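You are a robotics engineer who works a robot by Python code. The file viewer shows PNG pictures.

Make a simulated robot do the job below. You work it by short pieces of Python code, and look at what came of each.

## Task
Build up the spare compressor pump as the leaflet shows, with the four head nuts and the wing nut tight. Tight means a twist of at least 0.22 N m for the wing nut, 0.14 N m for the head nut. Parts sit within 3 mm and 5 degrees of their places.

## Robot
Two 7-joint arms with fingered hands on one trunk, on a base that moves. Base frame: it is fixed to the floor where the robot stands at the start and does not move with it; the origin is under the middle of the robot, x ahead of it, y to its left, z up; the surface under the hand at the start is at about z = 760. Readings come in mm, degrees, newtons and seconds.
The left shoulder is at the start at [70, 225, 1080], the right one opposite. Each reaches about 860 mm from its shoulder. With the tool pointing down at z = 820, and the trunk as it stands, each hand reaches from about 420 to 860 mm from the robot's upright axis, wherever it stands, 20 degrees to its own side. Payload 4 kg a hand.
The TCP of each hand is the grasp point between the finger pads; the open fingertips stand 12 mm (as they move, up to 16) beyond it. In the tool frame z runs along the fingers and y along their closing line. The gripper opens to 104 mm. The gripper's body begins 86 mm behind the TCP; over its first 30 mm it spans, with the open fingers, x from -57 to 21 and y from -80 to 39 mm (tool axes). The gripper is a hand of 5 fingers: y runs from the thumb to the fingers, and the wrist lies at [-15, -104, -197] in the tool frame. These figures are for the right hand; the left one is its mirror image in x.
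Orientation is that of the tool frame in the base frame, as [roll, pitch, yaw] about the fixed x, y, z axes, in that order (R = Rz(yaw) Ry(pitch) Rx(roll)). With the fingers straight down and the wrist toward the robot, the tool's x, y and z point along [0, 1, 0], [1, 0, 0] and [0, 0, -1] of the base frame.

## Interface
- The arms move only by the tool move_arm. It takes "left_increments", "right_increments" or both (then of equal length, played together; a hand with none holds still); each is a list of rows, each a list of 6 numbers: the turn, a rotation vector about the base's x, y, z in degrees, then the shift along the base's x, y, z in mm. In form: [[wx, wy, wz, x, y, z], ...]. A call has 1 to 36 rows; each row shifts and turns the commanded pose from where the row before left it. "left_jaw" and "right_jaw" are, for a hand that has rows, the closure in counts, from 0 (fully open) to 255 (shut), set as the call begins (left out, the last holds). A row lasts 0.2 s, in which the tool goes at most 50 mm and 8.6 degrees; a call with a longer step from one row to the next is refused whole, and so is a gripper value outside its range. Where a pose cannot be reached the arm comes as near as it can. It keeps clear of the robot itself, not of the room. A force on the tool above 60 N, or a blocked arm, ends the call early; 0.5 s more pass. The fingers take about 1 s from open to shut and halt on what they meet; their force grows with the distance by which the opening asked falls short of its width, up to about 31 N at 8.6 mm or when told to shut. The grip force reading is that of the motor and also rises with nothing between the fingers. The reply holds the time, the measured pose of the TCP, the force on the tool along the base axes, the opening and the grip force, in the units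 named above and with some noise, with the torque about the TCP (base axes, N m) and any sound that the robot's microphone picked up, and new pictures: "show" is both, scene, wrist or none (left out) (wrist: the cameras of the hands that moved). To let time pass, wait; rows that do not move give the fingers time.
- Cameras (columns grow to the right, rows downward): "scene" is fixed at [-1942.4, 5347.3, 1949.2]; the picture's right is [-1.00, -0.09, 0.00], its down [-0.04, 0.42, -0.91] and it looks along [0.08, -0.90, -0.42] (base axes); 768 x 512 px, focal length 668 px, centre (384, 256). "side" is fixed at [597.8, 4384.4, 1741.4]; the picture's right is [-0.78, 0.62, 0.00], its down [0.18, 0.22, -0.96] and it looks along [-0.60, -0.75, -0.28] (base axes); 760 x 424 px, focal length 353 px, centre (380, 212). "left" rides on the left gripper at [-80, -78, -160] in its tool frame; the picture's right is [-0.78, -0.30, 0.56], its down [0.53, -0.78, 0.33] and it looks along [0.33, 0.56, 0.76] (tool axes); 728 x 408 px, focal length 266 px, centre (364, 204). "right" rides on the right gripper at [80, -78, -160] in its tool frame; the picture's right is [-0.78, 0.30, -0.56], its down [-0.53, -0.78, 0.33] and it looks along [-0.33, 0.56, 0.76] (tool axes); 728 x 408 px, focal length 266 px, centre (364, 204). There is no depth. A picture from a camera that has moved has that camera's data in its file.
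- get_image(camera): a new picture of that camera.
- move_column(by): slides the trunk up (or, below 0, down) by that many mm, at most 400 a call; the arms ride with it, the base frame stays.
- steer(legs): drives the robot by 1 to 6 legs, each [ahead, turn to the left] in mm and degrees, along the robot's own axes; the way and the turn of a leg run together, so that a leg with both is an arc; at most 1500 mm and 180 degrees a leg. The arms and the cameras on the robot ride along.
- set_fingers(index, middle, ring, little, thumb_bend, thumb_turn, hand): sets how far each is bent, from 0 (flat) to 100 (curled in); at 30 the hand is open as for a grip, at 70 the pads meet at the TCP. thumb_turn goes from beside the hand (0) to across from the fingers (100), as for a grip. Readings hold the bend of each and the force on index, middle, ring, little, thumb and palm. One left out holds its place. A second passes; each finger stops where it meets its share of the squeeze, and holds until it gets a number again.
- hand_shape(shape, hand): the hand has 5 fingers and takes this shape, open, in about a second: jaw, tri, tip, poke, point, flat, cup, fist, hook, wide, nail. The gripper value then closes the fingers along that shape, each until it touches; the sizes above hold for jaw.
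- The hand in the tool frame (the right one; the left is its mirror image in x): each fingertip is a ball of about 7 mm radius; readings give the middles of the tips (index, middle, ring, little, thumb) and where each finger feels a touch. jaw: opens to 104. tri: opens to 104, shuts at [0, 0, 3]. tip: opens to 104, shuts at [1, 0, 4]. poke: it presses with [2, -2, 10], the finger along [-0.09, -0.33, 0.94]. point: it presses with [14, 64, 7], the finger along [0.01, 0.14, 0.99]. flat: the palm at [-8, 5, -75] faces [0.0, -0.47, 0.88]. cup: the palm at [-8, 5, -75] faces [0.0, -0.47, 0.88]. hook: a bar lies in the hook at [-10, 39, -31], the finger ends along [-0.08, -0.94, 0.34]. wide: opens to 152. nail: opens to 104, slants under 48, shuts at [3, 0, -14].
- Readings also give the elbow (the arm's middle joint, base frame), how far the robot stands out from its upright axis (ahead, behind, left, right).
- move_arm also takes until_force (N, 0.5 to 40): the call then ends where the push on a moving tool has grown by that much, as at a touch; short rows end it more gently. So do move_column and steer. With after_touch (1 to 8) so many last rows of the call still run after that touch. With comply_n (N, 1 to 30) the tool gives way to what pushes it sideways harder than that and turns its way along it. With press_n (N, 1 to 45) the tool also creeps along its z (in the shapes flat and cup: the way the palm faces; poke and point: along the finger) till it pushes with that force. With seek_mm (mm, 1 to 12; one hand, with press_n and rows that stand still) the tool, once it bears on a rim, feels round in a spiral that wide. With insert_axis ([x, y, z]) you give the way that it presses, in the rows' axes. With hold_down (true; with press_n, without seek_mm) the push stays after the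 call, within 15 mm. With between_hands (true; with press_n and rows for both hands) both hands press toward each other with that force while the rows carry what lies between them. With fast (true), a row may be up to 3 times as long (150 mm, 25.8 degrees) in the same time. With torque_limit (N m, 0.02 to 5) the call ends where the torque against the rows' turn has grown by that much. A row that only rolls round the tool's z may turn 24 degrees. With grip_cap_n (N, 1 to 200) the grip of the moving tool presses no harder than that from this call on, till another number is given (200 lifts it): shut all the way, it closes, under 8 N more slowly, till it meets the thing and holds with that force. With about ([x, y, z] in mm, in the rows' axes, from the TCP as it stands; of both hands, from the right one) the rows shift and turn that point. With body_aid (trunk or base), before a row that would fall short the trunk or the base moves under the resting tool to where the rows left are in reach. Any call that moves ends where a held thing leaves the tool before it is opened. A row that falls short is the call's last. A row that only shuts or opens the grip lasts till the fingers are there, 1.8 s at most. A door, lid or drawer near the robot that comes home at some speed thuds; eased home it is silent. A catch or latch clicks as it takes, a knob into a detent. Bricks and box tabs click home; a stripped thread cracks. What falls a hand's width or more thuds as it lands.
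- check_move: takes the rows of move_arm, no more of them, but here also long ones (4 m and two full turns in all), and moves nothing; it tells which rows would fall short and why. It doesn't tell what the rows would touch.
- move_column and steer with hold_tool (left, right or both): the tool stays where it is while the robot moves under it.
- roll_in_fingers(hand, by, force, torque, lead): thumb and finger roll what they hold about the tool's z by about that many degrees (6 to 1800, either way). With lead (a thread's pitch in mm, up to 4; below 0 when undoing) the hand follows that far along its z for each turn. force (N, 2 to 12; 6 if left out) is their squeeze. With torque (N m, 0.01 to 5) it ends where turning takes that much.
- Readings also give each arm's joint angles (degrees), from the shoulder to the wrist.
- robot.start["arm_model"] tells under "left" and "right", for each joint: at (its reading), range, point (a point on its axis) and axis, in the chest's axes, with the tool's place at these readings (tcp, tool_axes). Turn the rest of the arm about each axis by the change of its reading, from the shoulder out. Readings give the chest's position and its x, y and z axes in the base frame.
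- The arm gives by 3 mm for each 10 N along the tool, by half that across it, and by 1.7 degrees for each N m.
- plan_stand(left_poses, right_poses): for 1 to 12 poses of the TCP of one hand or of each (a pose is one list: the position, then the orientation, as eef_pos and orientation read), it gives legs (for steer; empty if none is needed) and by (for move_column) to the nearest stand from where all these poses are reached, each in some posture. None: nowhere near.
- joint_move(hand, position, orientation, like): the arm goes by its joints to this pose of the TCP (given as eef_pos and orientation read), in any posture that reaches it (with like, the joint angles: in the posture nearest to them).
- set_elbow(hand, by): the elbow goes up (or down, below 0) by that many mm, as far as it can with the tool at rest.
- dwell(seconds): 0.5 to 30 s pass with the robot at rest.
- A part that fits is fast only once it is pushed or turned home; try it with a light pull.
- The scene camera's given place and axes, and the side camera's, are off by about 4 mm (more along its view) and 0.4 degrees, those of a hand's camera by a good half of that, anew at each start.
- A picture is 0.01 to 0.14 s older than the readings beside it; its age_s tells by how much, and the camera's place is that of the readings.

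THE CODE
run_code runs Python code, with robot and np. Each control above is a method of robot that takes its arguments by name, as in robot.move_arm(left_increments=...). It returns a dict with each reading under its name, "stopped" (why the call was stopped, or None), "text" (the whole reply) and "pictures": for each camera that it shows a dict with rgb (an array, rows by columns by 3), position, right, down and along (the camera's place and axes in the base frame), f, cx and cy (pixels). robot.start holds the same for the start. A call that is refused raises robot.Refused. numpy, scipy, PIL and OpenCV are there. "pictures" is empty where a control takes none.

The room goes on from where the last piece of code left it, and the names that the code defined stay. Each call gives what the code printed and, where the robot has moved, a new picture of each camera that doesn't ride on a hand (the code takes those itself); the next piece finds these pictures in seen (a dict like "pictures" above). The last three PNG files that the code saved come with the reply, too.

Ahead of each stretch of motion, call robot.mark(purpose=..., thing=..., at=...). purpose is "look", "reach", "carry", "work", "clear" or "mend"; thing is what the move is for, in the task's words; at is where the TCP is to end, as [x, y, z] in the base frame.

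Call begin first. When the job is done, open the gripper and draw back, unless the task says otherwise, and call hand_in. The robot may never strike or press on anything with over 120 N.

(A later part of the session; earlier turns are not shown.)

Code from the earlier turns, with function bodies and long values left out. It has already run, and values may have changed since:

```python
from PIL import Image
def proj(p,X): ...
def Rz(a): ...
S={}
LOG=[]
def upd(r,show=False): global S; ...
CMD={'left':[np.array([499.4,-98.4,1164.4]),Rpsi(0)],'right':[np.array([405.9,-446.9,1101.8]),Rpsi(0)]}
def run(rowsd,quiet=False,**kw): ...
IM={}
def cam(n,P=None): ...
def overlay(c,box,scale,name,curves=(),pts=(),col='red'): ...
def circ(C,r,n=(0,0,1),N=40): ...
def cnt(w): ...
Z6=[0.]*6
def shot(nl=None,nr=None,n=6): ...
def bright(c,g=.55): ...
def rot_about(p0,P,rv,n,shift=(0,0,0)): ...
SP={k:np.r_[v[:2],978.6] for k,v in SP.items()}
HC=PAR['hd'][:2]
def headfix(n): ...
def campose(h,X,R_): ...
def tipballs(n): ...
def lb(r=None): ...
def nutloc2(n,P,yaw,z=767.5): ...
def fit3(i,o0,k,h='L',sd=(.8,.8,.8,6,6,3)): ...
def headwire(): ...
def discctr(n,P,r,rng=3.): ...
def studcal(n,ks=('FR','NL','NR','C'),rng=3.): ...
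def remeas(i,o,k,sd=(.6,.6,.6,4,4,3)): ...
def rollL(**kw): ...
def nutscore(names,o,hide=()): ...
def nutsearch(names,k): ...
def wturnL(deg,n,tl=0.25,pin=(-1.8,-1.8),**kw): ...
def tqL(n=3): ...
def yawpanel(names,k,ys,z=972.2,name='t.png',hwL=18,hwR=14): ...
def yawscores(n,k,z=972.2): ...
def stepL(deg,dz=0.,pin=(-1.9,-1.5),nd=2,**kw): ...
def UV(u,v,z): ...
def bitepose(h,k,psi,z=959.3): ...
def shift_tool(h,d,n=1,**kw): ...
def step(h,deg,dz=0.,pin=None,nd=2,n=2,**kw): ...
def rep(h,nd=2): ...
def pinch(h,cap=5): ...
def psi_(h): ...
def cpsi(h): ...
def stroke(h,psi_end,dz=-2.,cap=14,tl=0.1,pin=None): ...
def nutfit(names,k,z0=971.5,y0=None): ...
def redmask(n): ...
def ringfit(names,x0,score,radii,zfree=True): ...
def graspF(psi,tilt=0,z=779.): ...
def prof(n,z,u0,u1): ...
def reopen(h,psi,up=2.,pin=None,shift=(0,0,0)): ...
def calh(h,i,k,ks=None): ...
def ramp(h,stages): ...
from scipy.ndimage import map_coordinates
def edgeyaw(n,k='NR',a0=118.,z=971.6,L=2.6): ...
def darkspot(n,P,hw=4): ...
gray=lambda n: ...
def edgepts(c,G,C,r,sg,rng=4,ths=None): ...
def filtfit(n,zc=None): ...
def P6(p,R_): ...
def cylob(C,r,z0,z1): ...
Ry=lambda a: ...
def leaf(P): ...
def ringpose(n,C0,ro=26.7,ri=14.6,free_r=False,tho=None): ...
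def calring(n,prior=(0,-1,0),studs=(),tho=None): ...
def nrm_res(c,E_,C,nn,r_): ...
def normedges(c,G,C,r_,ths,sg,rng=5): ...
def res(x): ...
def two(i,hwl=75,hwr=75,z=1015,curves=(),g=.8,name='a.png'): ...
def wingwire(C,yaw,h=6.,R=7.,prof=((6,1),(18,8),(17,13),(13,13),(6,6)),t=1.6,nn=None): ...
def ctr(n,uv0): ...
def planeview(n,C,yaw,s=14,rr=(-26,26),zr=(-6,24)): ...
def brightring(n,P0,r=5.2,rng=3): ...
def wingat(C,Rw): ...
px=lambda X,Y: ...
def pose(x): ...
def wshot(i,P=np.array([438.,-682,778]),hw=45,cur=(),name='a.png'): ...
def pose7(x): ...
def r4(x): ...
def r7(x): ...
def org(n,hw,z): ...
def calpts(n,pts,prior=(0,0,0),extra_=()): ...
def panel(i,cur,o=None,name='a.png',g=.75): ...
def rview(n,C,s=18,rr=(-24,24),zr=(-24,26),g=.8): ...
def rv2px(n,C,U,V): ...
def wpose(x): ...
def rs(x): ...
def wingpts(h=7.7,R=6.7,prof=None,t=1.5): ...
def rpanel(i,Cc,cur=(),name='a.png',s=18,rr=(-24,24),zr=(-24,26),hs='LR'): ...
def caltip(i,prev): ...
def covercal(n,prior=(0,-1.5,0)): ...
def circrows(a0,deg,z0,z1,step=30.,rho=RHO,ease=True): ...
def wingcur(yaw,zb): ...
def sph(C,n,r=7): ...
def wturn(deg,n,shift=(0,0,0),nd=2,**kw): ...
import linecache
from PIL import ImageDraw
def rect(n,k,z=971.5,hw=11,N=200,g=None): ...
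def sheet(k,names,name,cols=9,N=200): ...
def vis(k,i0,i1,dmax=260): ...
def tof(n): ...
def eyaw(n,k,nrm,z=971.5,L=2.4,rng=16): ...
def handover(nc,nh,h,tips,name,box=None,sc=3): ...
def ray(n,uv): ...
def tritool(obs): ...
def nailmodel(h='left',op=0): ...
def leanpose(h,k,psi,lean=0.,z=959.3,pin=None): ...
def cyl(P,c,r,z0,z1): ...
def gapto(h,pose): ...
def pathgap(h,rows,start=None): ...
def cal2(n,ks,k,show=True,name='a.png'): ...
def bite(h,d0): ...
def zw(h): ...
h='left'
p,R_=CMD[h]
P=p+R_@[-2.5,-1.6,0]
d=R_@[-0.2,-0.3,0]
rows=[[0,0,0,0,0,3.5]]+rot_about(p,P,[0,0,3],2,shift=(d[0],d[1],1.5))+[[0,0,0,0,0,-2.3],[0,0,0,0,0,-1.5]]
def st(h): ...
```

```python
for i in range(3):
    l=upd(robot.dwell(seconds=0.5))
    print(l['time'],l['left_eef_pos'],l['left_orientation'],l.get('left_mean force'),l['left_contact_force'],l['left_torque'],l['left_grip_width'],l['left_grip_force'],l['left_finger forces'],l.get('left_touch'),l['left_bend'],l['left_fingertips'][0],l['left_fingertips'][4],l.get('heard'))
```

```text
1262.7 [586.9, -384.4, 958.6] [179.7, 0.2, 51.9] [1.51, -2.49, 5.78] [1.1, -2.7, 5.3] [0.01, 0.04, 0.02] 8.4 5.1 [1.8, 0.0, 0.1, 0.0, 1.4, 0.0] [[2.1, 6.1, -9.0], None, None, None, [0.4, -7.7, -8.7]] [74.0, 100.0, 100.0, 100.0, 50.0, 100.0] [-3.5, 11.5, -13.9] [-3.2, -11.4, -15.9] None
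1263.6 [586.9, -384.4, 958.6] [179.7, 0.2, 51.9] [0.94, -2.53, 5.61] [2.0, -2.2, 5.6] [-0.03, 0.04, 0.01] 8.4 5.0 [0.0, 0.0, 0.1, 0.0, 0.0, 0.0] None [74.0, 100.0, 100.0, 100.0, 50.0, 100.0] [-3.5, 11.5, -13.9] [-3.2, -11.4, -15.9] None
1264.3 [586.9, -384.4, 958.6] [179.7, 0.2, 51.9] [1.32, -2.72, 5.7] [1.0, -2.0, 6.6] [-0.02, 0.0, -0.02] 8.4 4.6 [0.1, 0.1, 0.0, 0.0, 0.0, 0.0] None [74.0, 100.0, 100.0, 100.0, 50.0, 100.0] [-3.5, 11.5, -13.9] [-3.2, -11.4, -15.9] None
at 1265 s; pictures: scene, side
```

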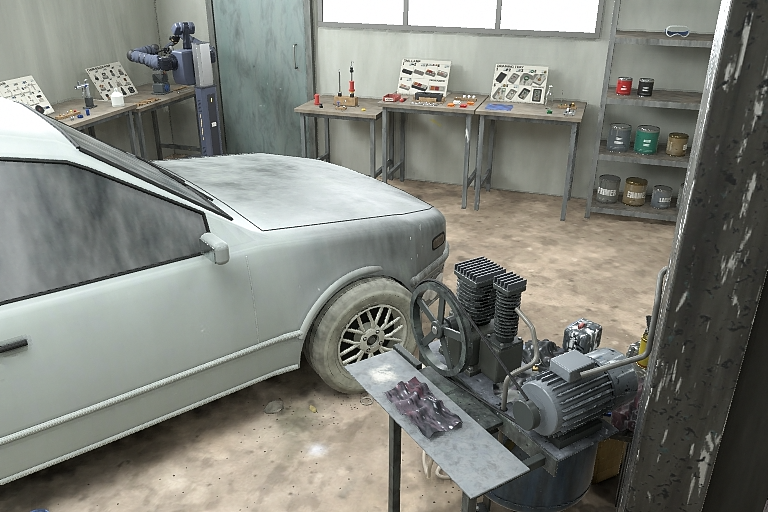

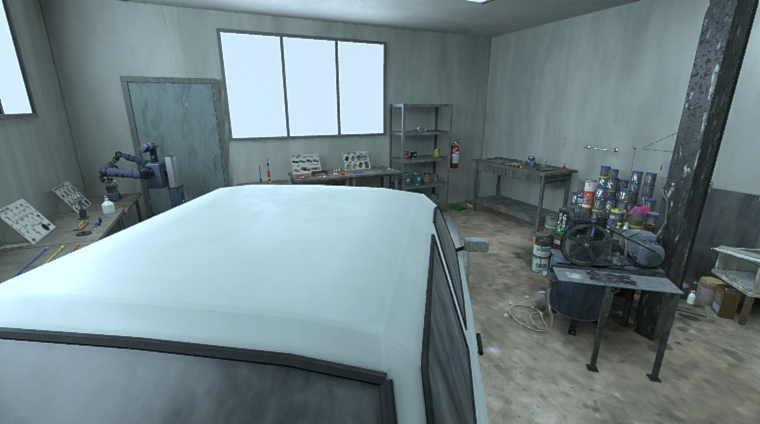

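```python
h='left'
run({h:[[0,0,0,0.25,-0.5,1.3],[0,0,0,0.1,-0.2,0.9]]},quiet=True);t_,g_=rep(h,1);st(h)
print([l['left_finger forces'][0::4] for l in LOG[-2:]])
if g_>11.8 and min(S['left_finger forces'][0],S['left_finger forces'][4])>3 and max(zw(h))<969.8:
    t_,g_=step(h,2,dz=-0.3,nd=1,grip_cap_n=10);st(h)
```

```text
>> left_touch: [[0.2, 6.1, -8.4], -, -, -, [-0.8, -6.4, -9.7]] | left joints allow a turn about the tool's z of: [40.0, -90.0]
psi -38 z 961.6 Tz [0.0, 0.0] 0.000 Ftool [-1.2  1.8 -5.4] w 8.4 ff 0.1 0.0 I [ 0.2  6.1 -8.4] T [-0.8 -6.4 -9.7] gap 12.5 tips x -2.7 -3.2 
   zw None [-2.7, 10.0, -14.2] [-3.2, -11.4, -15.9] [ 585.9 -382.1  958.3]
[[1.8, 1.7], [0.1, 0.0]]
at 1270 s; pictures: scene, side
```

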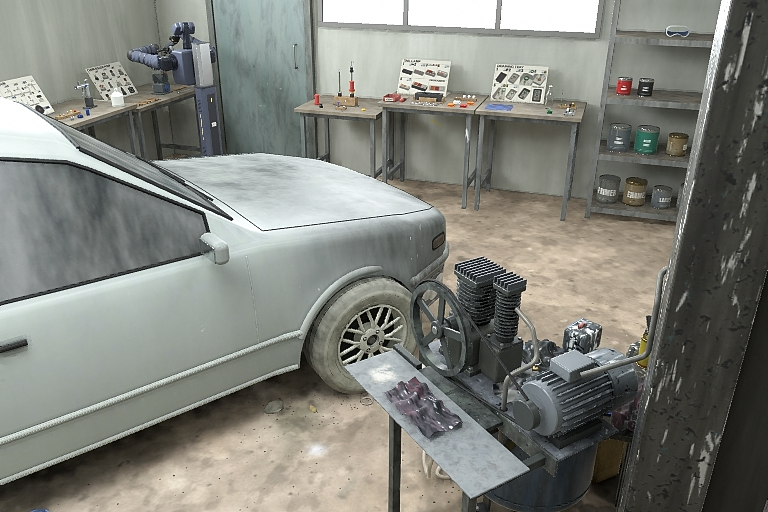

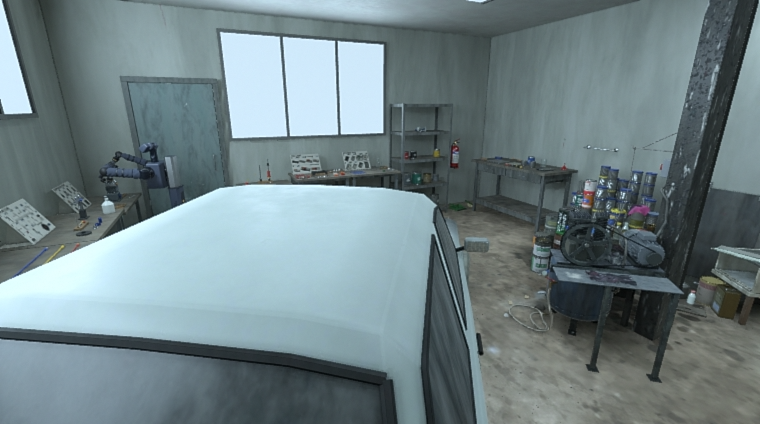

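```python
h='left'
robot.mark(purpose='mend',thing='far-left head nut',at=[587.3,-384.6,960.])
run({h:[[0,0,0,0,0,1.0],Z6,Z6]},left_jaw=cnt(16.5),grip_cap_n=200,quiet=True);rep(h,0);print(S['left_eef_pos'],S['time']);st(h)
shot('L210','R210',n=8);s=cal2('L210',('NL','NR'),'FL',show=False);print(IM['L210']['raw'])
IM['R210']['d']=IM['R205']['d']=np.array([0,-1.,0,0,0,0])
for n in ('R205','R209','R210'): studcal(n,ks=('FR','NR'),rng=4)
def sheet2(items,name,N=300):
    cols=max(len(r_[1]) for r_ in items);W_=Image.new('RGB',(N*cols,N*len(items)))
    for j,(k,ns) in enumerate(items):
        for i,n in enumerate(ns):
            im=rect(n,k,N=N);ImageDraw.Draw(im).text((3,3),k+' '+n,fill='red');W_.paste(im,(N*i,N*j))
    W_.save(name)
sheet2([('NL',['L206','L207','L208','L209','L210']),('NR',['L206','L207','L208','L209','L210']),('FR',['R205','R209','R210']),('NR',['R205','R209','R210'])],'a.png')
```

```text
>> left_mean force: [-0.33, 0.08, 0.55] | right_mean force: [-0.26, -0.06, 0.33] | left joints allow a turn about the tool's z of: [40.0, -90.0]
psi -38 z 959.5 Tz [0.01] 0.010 Ftool [-0.1 -0.3 -0.5] w 17.8 ff 0.1 0.0 I [0. 0. 0.] T [0. 0. 0.] gap 0.0 tips x -2.4 -2.2 
[586.4, -384.4, 959.5] 1271.3
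   zw None [-2.4, 16.5, -14.0] [-2.2, -17.9, -15.2] [ 585.9 -382.1  959.3]
NL [16.3  1.6  0.2] NR [20.   1.6 -0.8] res [-0.1 -0.2  0.1  0.3]
L210 stud top in tool [ -1.7  -1.2 -18.6] cam corr [ 0.7 -0.7 -0.1  0.  -0.  -0.1]
[array([ 585.7, -385.2,  960.8]), array([ 586.4, -384.4,  959.5])]
FR [10.8  0.4  0. ] NR [14.4 -0.2  0.8] 
 R205 [ 0.4 -0.5 -0.7 -0.   0.  -0. ] res [-0.2  0.2  0.1 -0.2]
FR [10.5 -2.6 -2. ] NR [16.3 -4.  -1.2] 
 R209 [-0.1 -1.3 -0.7 -0.   0.  -0. ] res [-0.   0.3 -0.  -0.2]
FR [ 9.7 -0.6 -1.2] NR [16.1 -1.4 -0.2] 
 R210 [ 0.1 -1.1 -0.9 -0.   0.  -0. ] res [-0.1  0.4  0.  -0.3]
at 1277 s; pictures: scene, side, a.png
```

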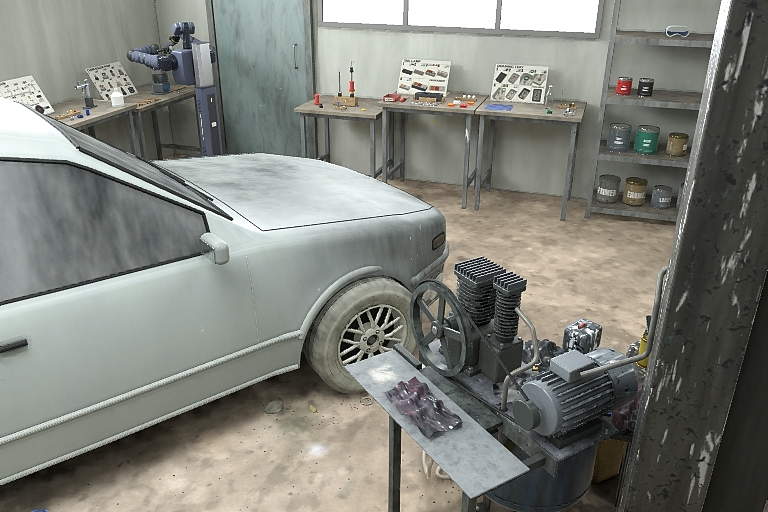

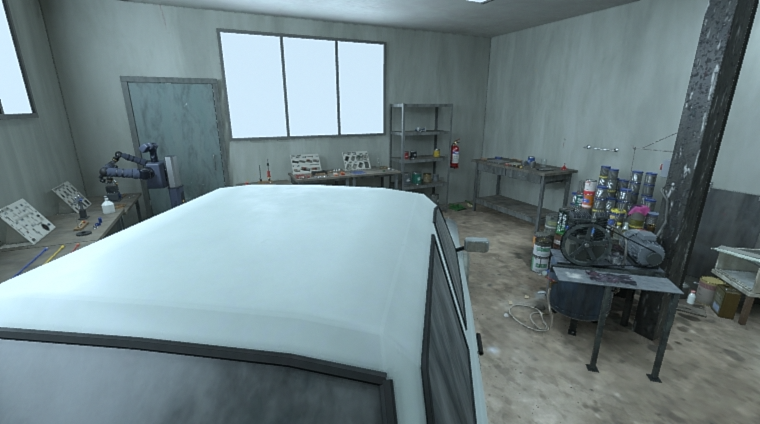

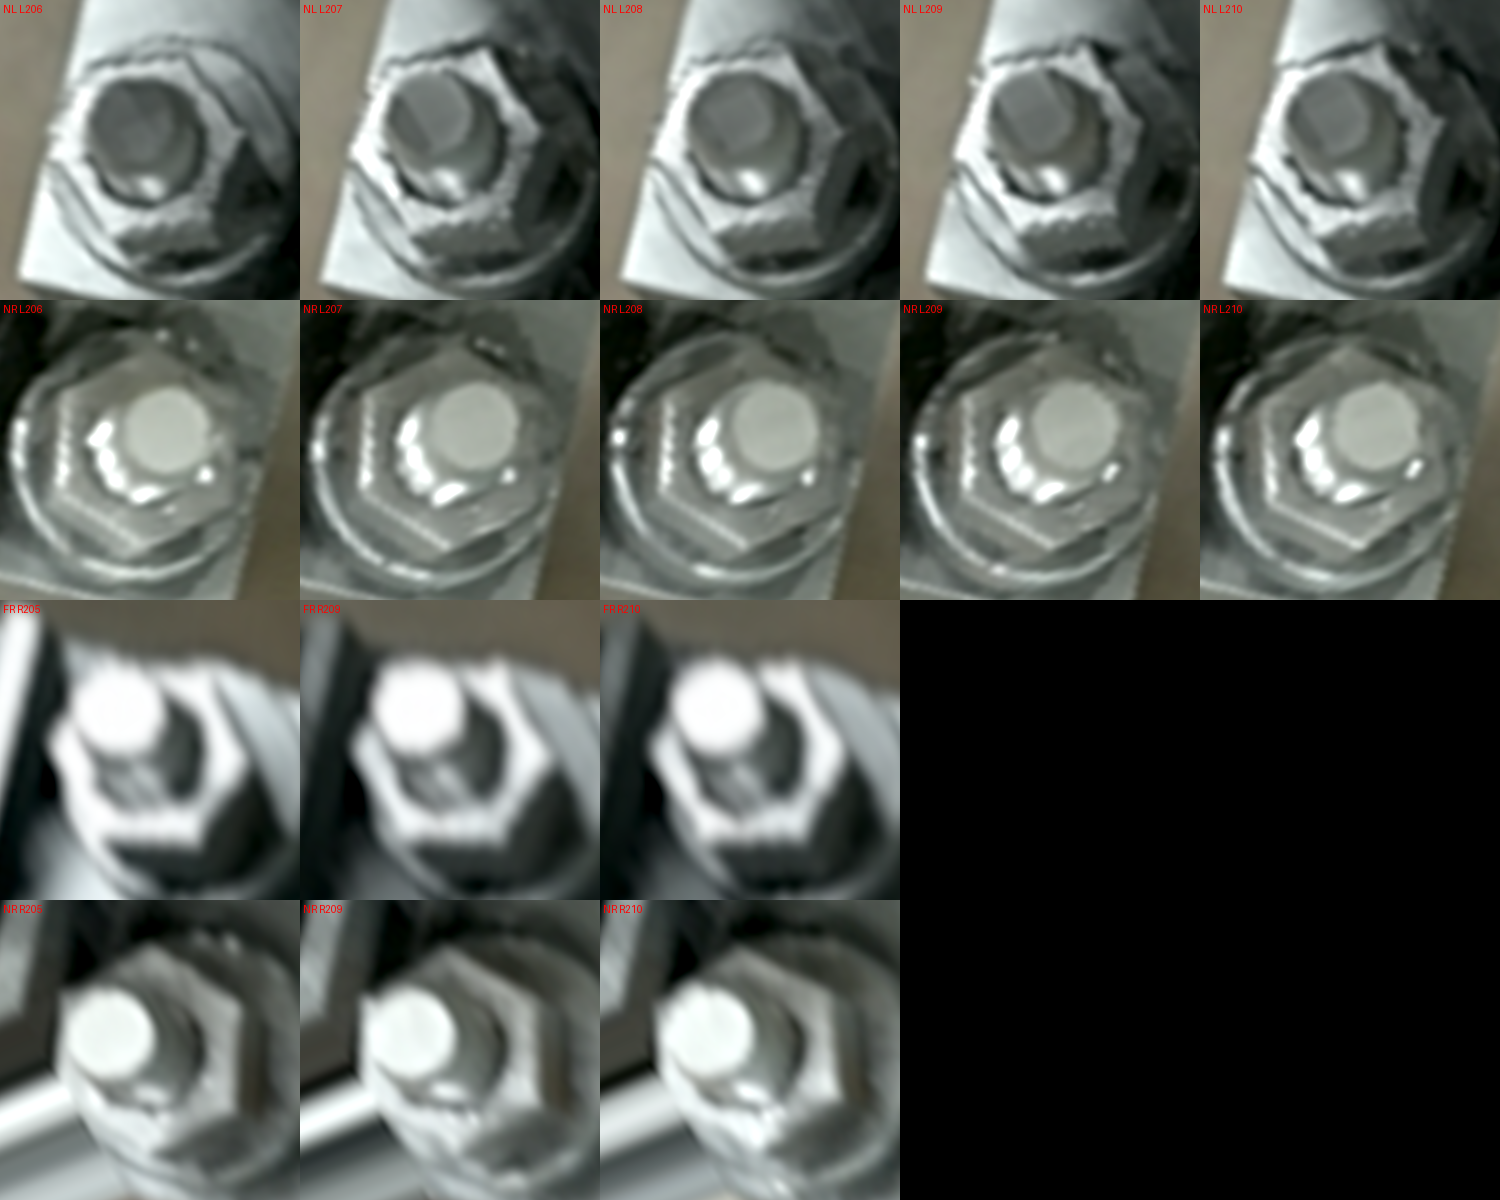

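```python
def rectw(n,C,z,hw,N=500,ang=0.,hw2=None):
    c=cam(n);hw2=hw2 or hw;M=int(N*hw2/hw);a=np.linspace(-hw,hw,N);b=np.linspace(hw2,-hw2,M);U,V=np.meshgrid(a,b)
    e=np.array([np.cos(np.radians(ang)),np.sin(np.radians(ang))]);f=np.array([-e[1],e[0]])
    P=np.stack([C[0]+U*e[0]+V*f[0],C[1]+U*e[1]+V*f[1],np.full_like(U,z)],-1).reshape(-1,3);q=proj(c,P)
    I=np.stack([map_coordinates(c['rgb'][...,j].astype(float),[q[:,1]-.5,q[:,0]-.5],order=3,mode='constant') for j in range(3)],-1).reshape(M,N,3)
    return Image.fromarray((np.clip(I/255,0,1)**.8*255).astype(np.uint8))
mid=np.array([377.,-494.,764.]);L=[]
for n in IM:
    c=cam(n);ok=True
    for P in ([404.6,-422.7,764],[350,-565,764]):
        P=np.array(P,float);u,v=proj(c,P);d=(P-c['position'])@c['along']
        if not(d>0 and 5<u<723 and 5<v<403): ok=False
    if ok: L.append((float((mid-c['position'])@c['along']),n,np.round(c['position']).astype(int).tolist()))
L.sort();print([(round(d),n,p) for d,n,p in L[:40]])
ang=np.degrees(np.arctan2(-565+422.7,350-404.6));print(ang)
W_=Image.new('RGB',(2000,1600))
for j,(d,n,p) in enumerate(L[:16]):
    im=rectw(n,mid,765,100,1000,ang,20);ImageDraw.Draw(im).text((3,3),n,fill='red');W_.paste(im,(1000*(j%2),200*(j//2)))
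W_.save('a.png')
W_=Image.new('RGB',(2000,400))
for j,n in enumerate(['L206','L207','L208','L209','L210']): W_.paste(rectw(n,HC,1031,25,400,-90),(400*j,0))
W_.save('b.png')
```

```text
[(262, 'L61', [451, -445, 1147]), (262, 'L123', [478, -354, 1121]), (277, 'L124', [483, -341, 1120]), (279, 'L130', [484, -339, 1120]), (291, 'L60', [452, -446, 1185]), (305, 'L59', [454, -444, 1200]), (324, 'R163', [476, -333, 1115]), (326, 'R162', [476, -332, 1117]), (329, 'R160', [481, -331, 1114]), (329, 'R171', [484, -330, 1114]), (329, 'R169', [482, -331, 1115]), (330, 'R161', [483, -331, 1116]), (331, 'R170', [483, -331, 1115]), (331, 'R164', [485, -330, 1114]), (335, 'R167', [491, -329, 1112]), (336, 'R165', [489, -329, 1115]), (336, 'R156', [492, -329, 1114]), (338, 'R168', [490, -329, 1116]), (339, 'R166', [491, -329, 1117]), (341, 'R154', [495, -328, 1115]), (341, 'R157', [493, -328, 1118]), (343, 'R41', [604, -565, 1108]), (344, 'R155', [497, -329, 1118]), (348, 'R172', [507, -326, 1113]), (348, 'R153', [496, -329, 1128]), (352, 'R104', [508, -328, 1116]), (353, 'R103', [508, -328, 1117]), (354, 'R102', [508, -328, 1120]), (361, 'R100', [508, -329, 1129]), (362, 'R101', [507, -328, 1129]), (364, 'R40', [605, -567, 1137]), (366, 'R158', [528, -331, 1113]), (366, 'R173', [499, -331, 1144]), (368, 'R159', [528, -330, 1115]), (370, 'L88', [594, -186, 1077]), (371, 'L104', [595, -188, 1075]), (372, 'L92', [596, -185, 1077]), (373, 'L90', [596, -185, 1077]), (373, 'L91', [596, -185, 1077]), (373, 'L77', [597, -187, 1077])]
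-110.99162906944093
at 1277 s; pictures: a.png, b.png
```

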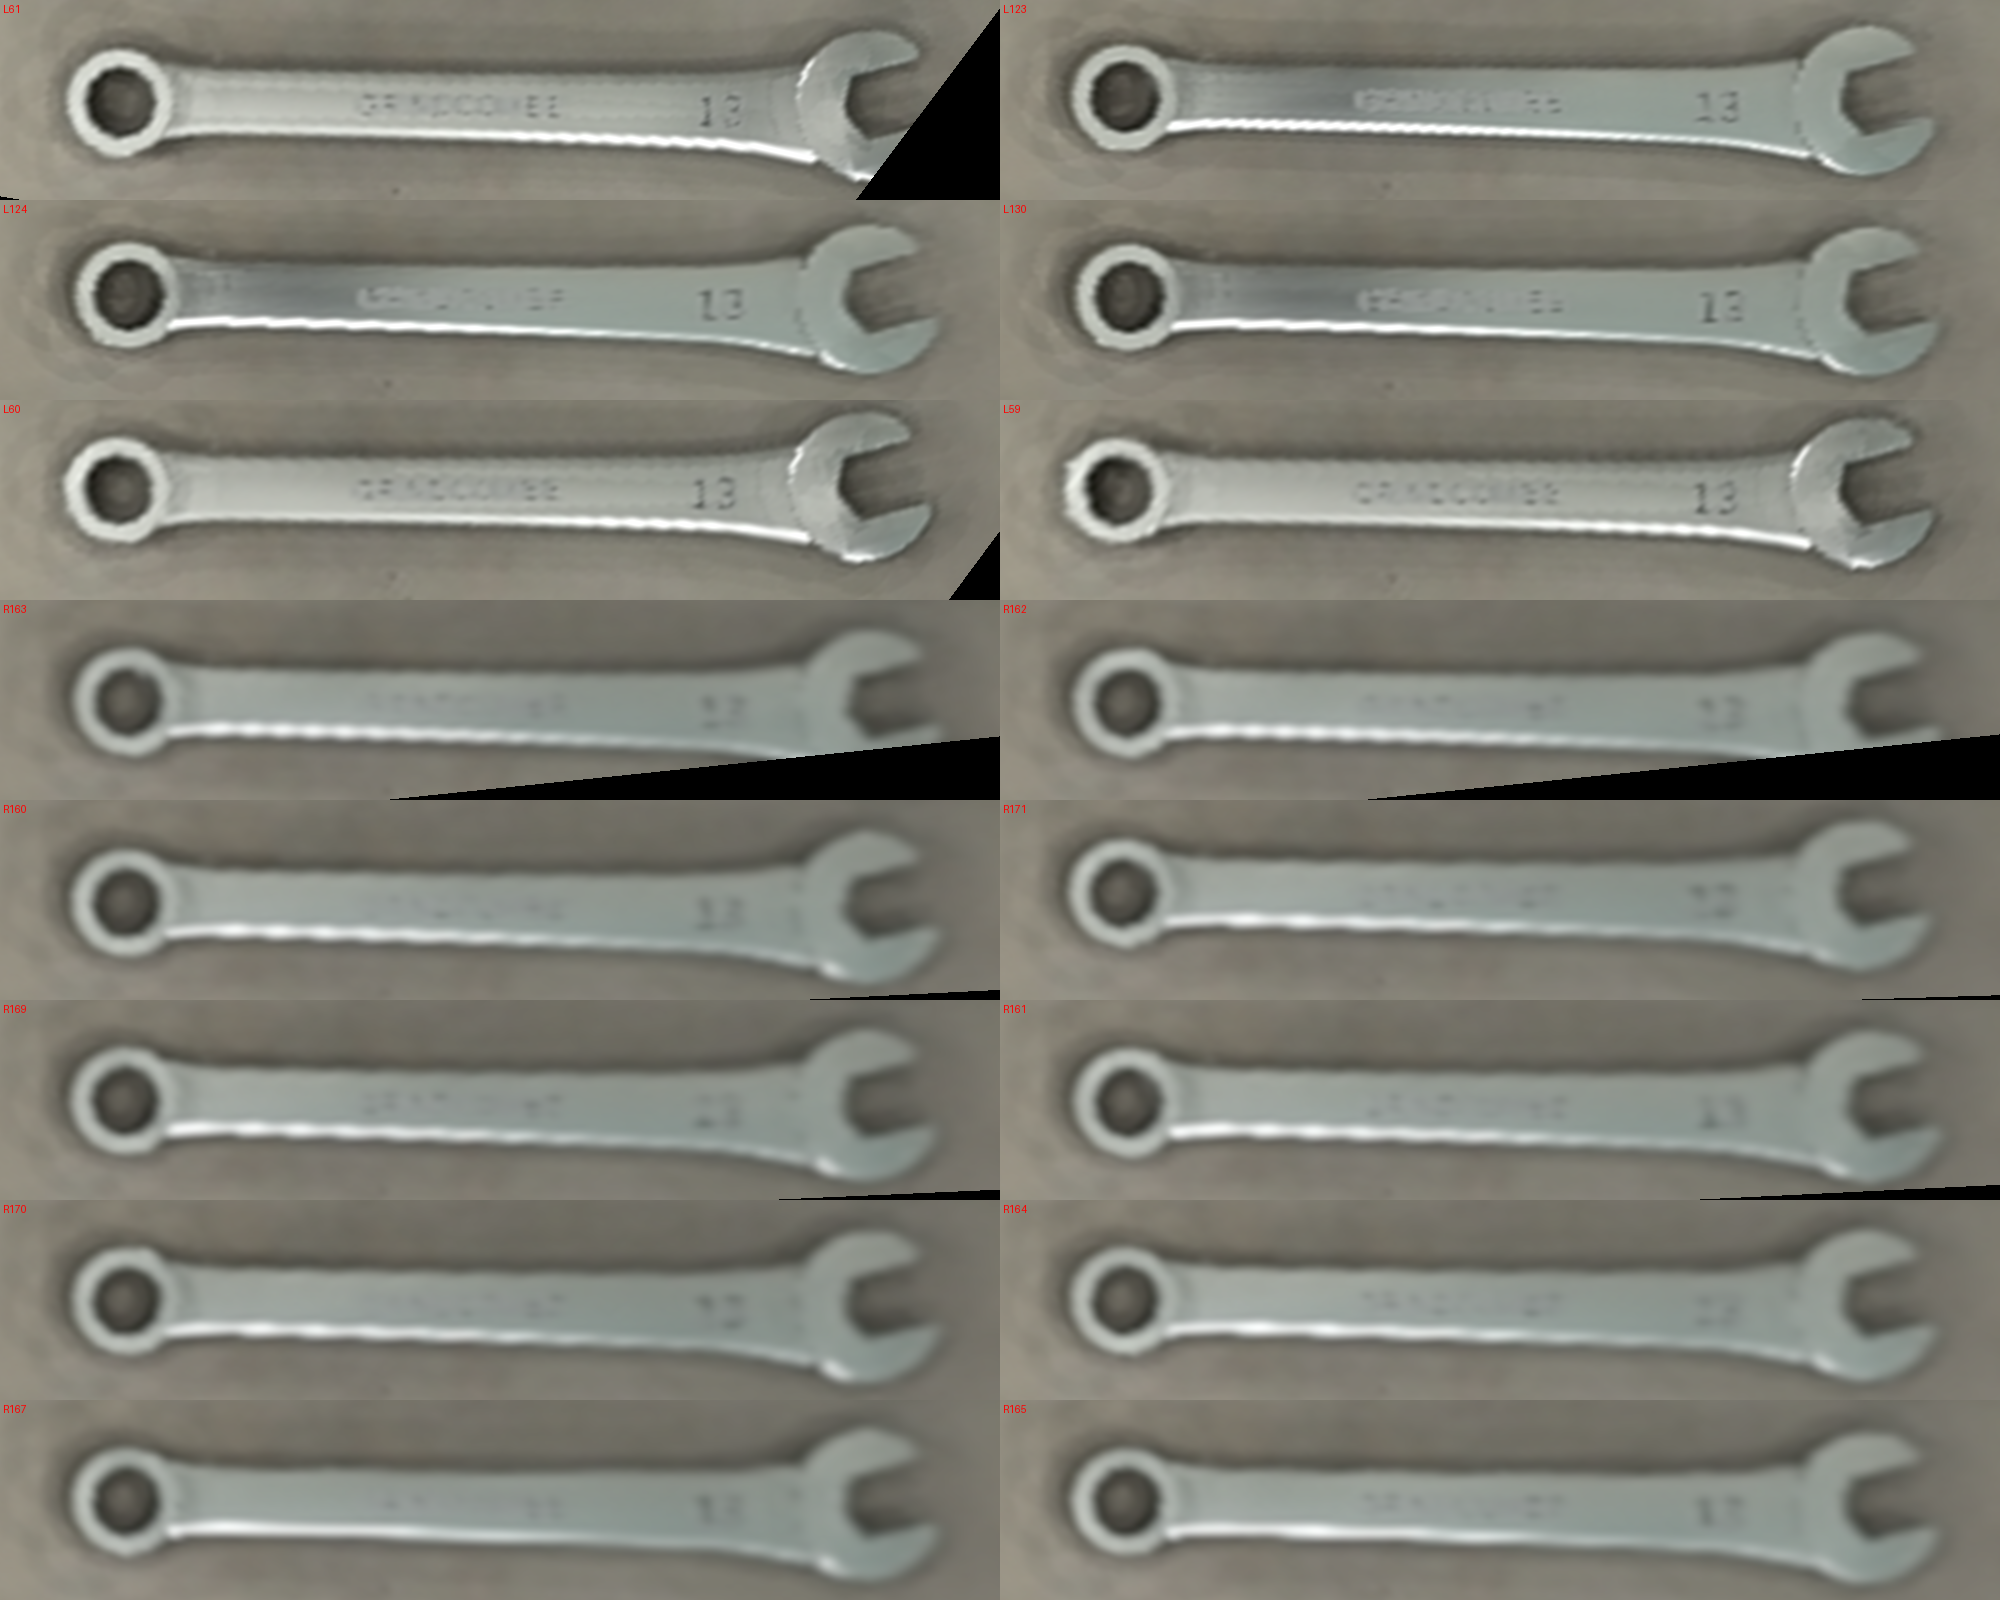

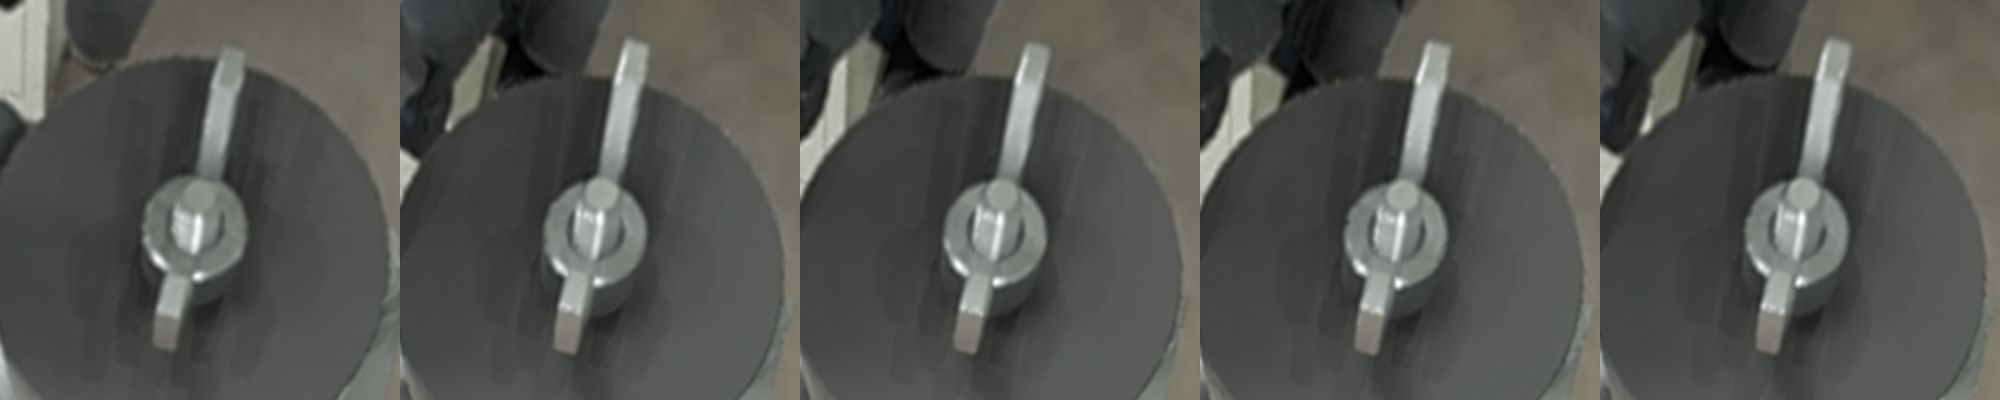

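```python
HY=np.degrees(np.arctan2(*(SP['FR']+SP['FL']-SP['NR']-SP['NL'])[1::-1]));print(HY)
Hc=np.mean([SP[k][:2] for k in SP],0);H3=lambda u,v,z:np.r_[Hc+Rz(HY)[:2,:2]@[u,v],z]
print([np.round((SP[k][:2]-Hc)@Rz(HY)[:2,:2],1) for k in SP])
IM['L205']['d']=np.array([0,-1.,0,0,0,0]);studcal('L205',ks=('NL','FL'),rng=4)
def finov(n,name,box,sc,zf=968.,zb=966.,vs=(-17,-8.5,0,8.5,17),ul=41):
    cur=[(np.array([H3(u,v,zf) for u in np.linspace(-ul,ul,9)]),'red') for v in vs]
    cur+=[(circ(np.r_[SP[k][:2],zb],10,np.array([0,0,1.])),'lime') for k in SP]
    overlay(bright(cam(n),.8),box,sc,name,cur)
finov('L205','a.png',(480,90,650,250),9)
finov('L207','b.png',(400,190,560,350),9)
finov('R205','c.png',(0,70,170,250),8)
```

```text
-13.600564215973407
[array([ 33., -33.]), array([-33.,  33.]), array([-33., -33.]), array([33., 33.])]
NL [10.1 -1.2 -0.6] FL [9.6 0.4 0. ] 
 L205 [-0.2  0.1  0.6 -0.   0.1  0. ] res [ 0.4  0.1 -0.6 -0.1]
at 1277 s; pictures: a.png, b.png, c.png
```

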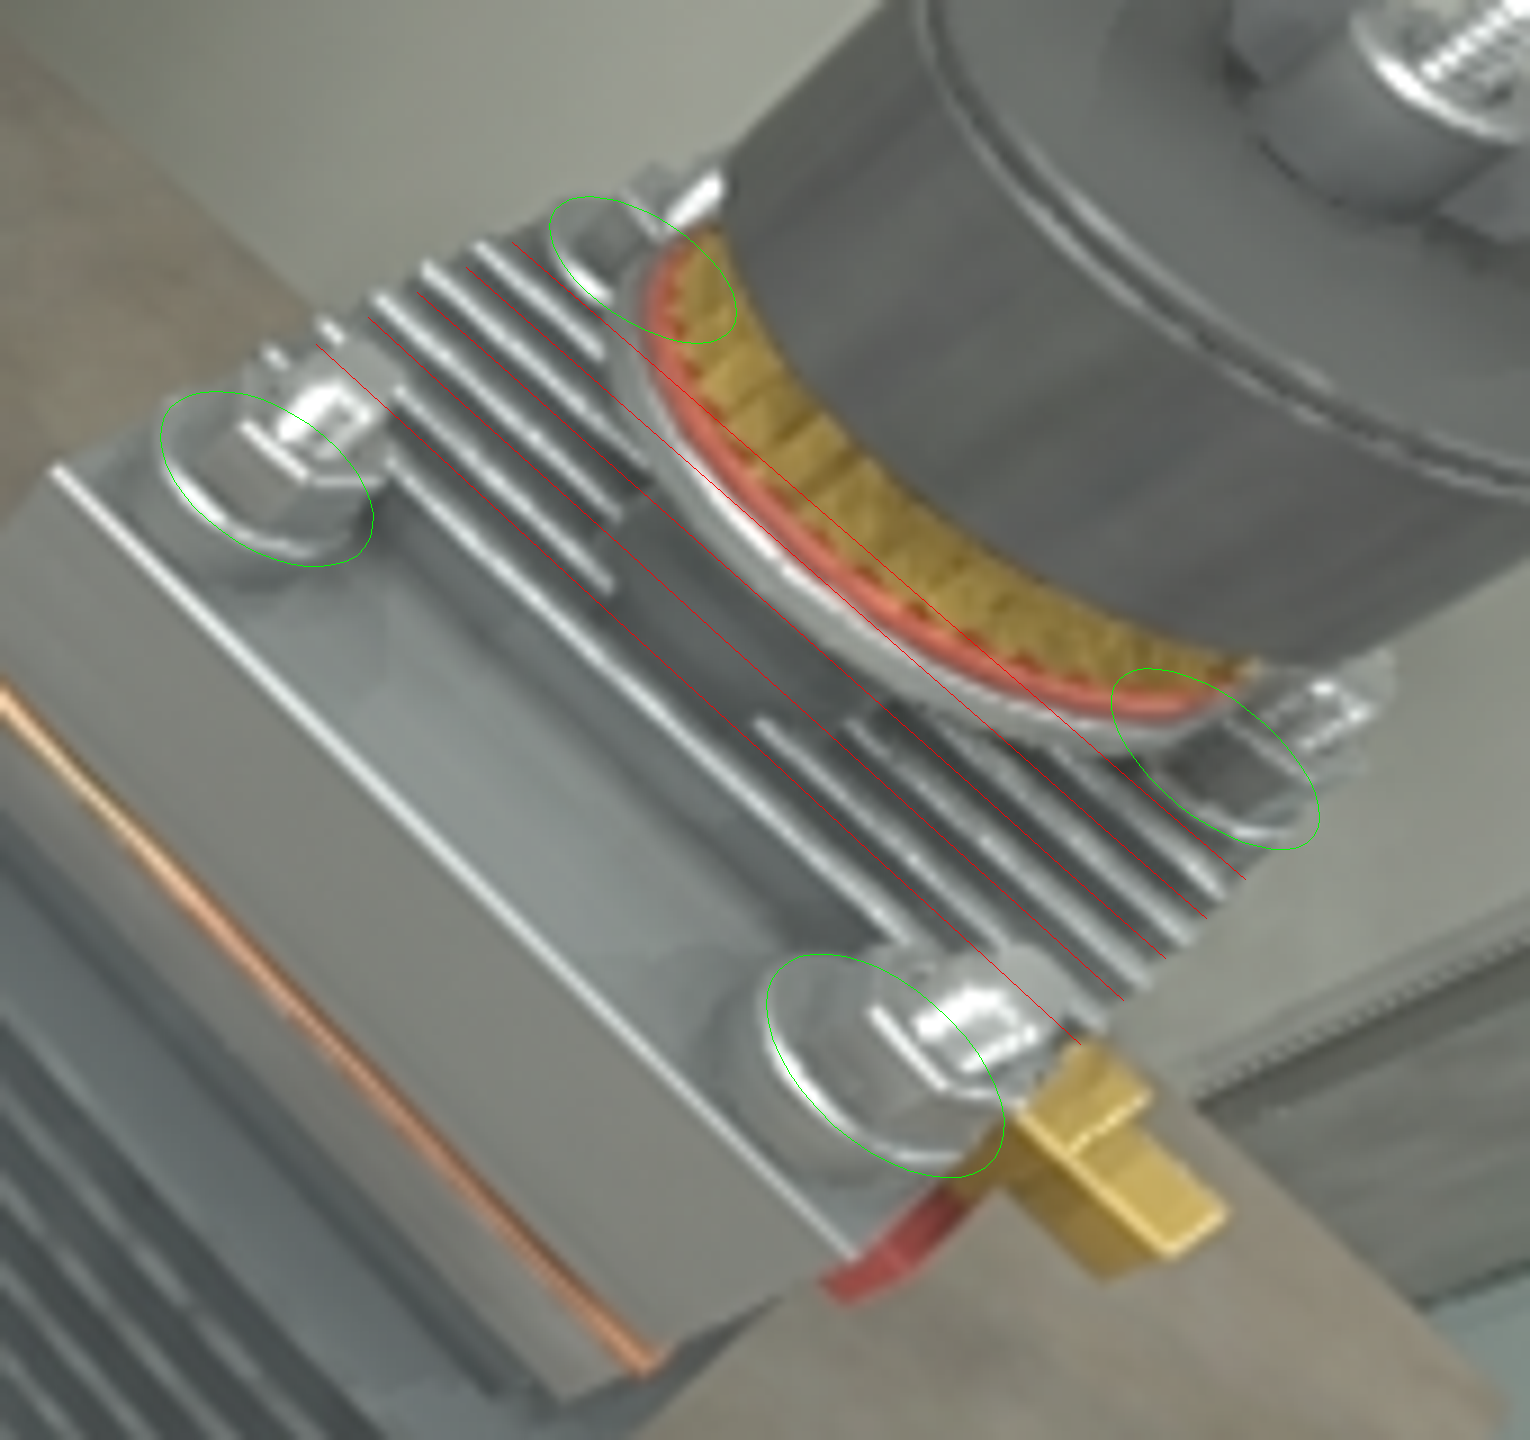

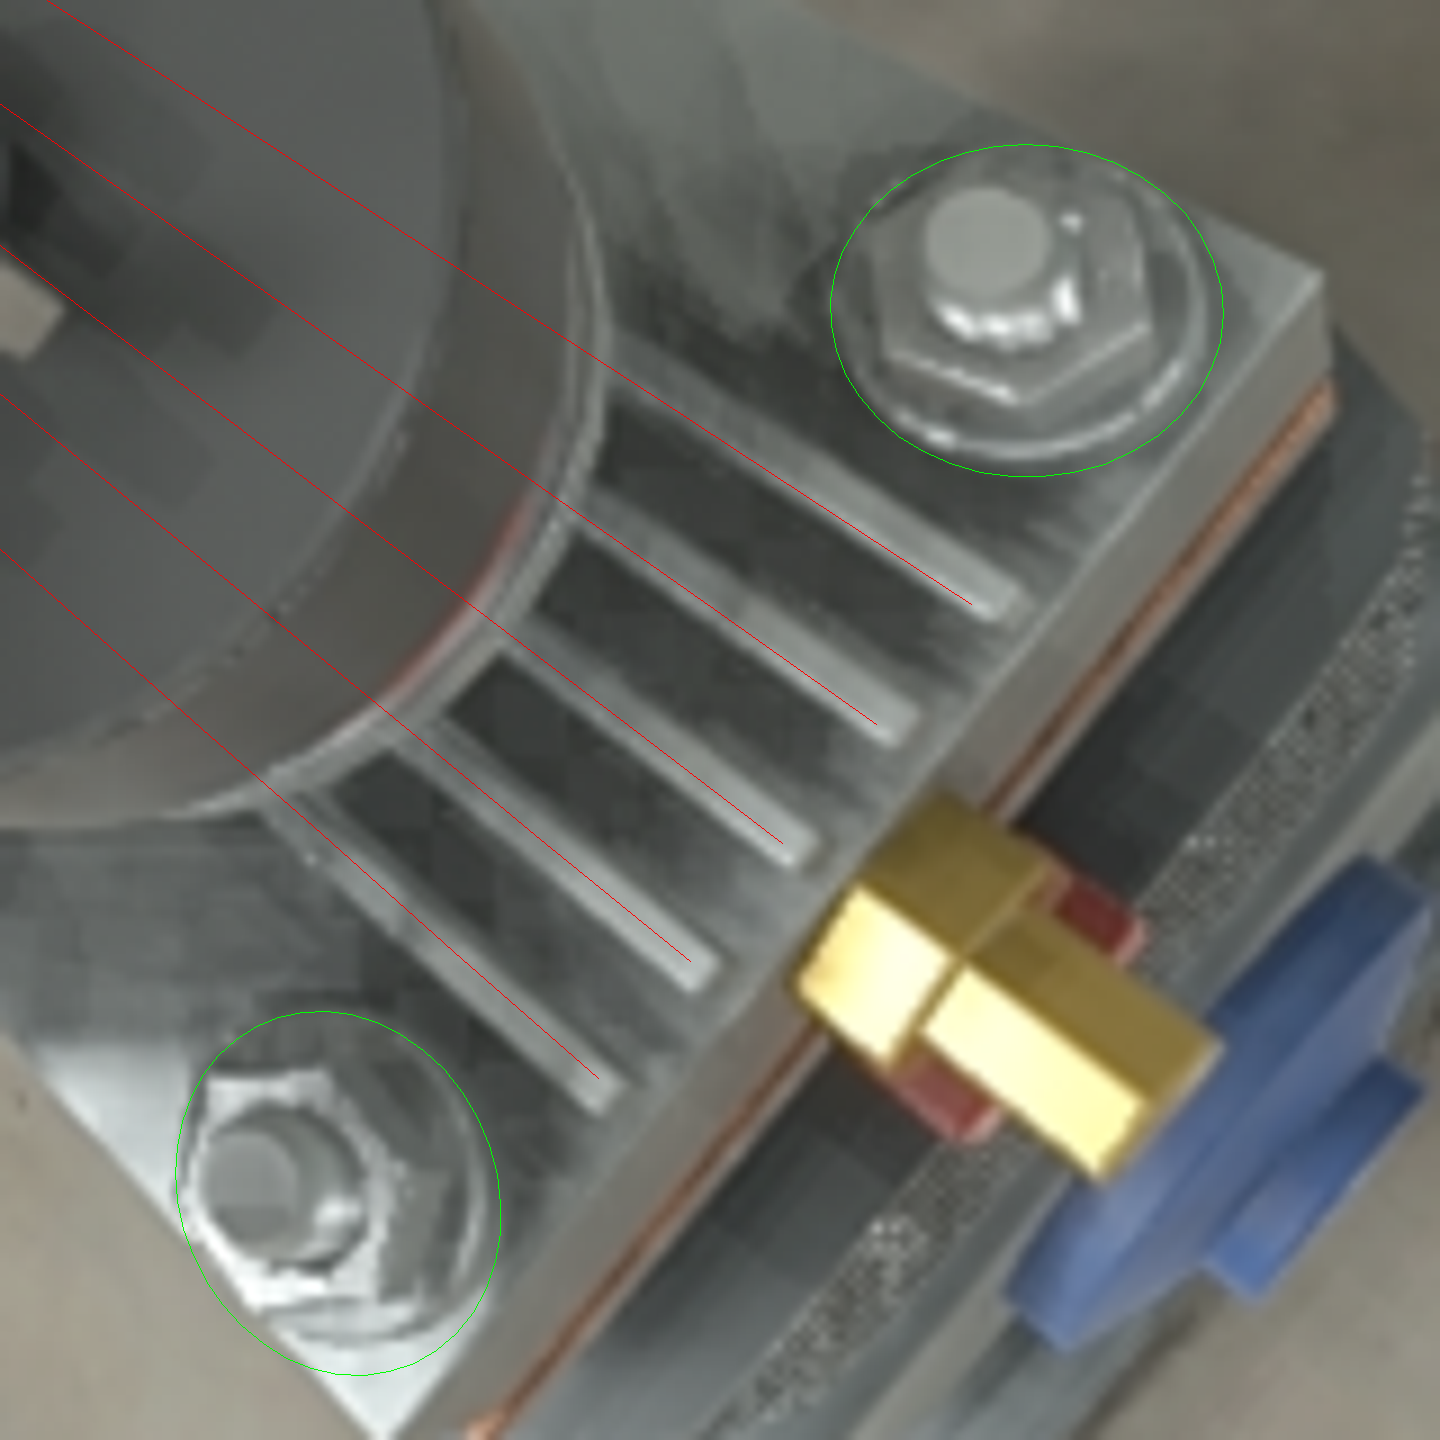

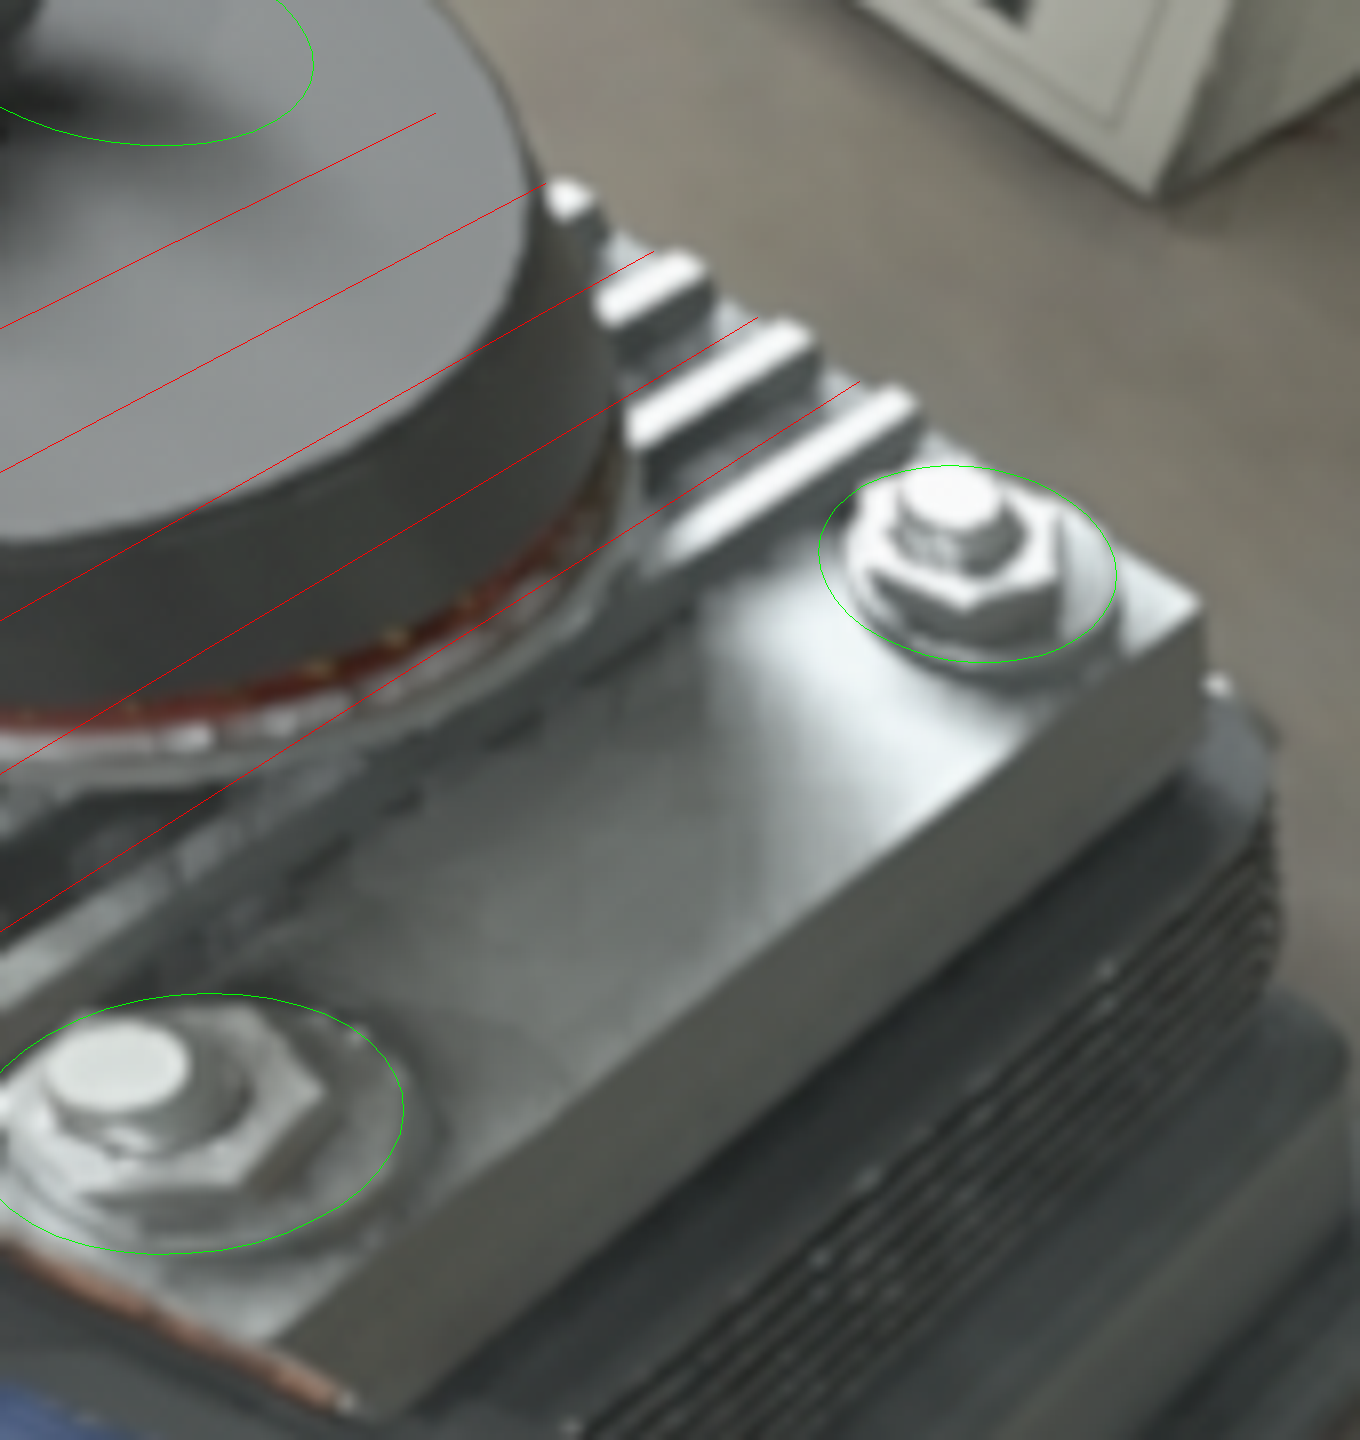

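```python
h='left'
p,R_=CMD[h];P=p+R_@[-2.5,-1.6,0]
rows=[[0,0,0,0.5,0.3,7],[0,0,0,0.8,0.5,10]]+rot_about(p,P,[0,0,-24],3,shift=(1,1,21))
print(pathgap(h,rows))
robot.mark(purpose='mend',thing='far-left head nut',at=[590.,-383.,998.])
run({h:rows},quiet=True)
upd(robot.hand_shape(shape='tip',hand='left'));print(S['left_fingertips'],S['left_eef_pos'],S['left_contact_force'])
shot('L211',n=8);s=cal2('L211',('NL','NR','FL'),'FL',show=False);print(IM['L211']['raw'])
Image.fromarray(bright(cam('L211'),.8)['rgb'][110:360,260:600]).resize((1700,1250),Image.LANCZOS).save('b.png')
yawpanel(['L211'],'FL',[10,25,40,55],z=971.8,name='c.png')
sheet2([('FL',['L211']),('NL',['L211']),('NR',['L211'])],'a.png',N=400)
```

```text
9.5
  >> left joints allow a turn about the tool's z of: [20.0, -110.0]
[[0.5, 55.5, 2.9], [8.4, -2.7, -46.8], [24.4, -6.5, -56.2], [36.7, -6.7, -62.5], [-1.6, -56.4, 2.1]] [590.6, -382.8, 998.0] [-0.6, 0.0, 0.3]
NL [14.  -2.8  0.2] NR [14.4 -1.8  0.2] FL [ 3.6 -2.4 -0.8] res [ 0.2 -0.1 -0.4 -0.1  0.4  0.6]
L211 stud top in tool [-4.6 -1.1 18.7] cam corr [-1.3 -1.  -0.8 -0.   0.   0.2]
[array([ 590.6, -384.6,  998.2]), array([ 590.6, -382.8,  998. ])]
at 1283 s; pictures: scene, side, b.png, c.png, a.png
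```

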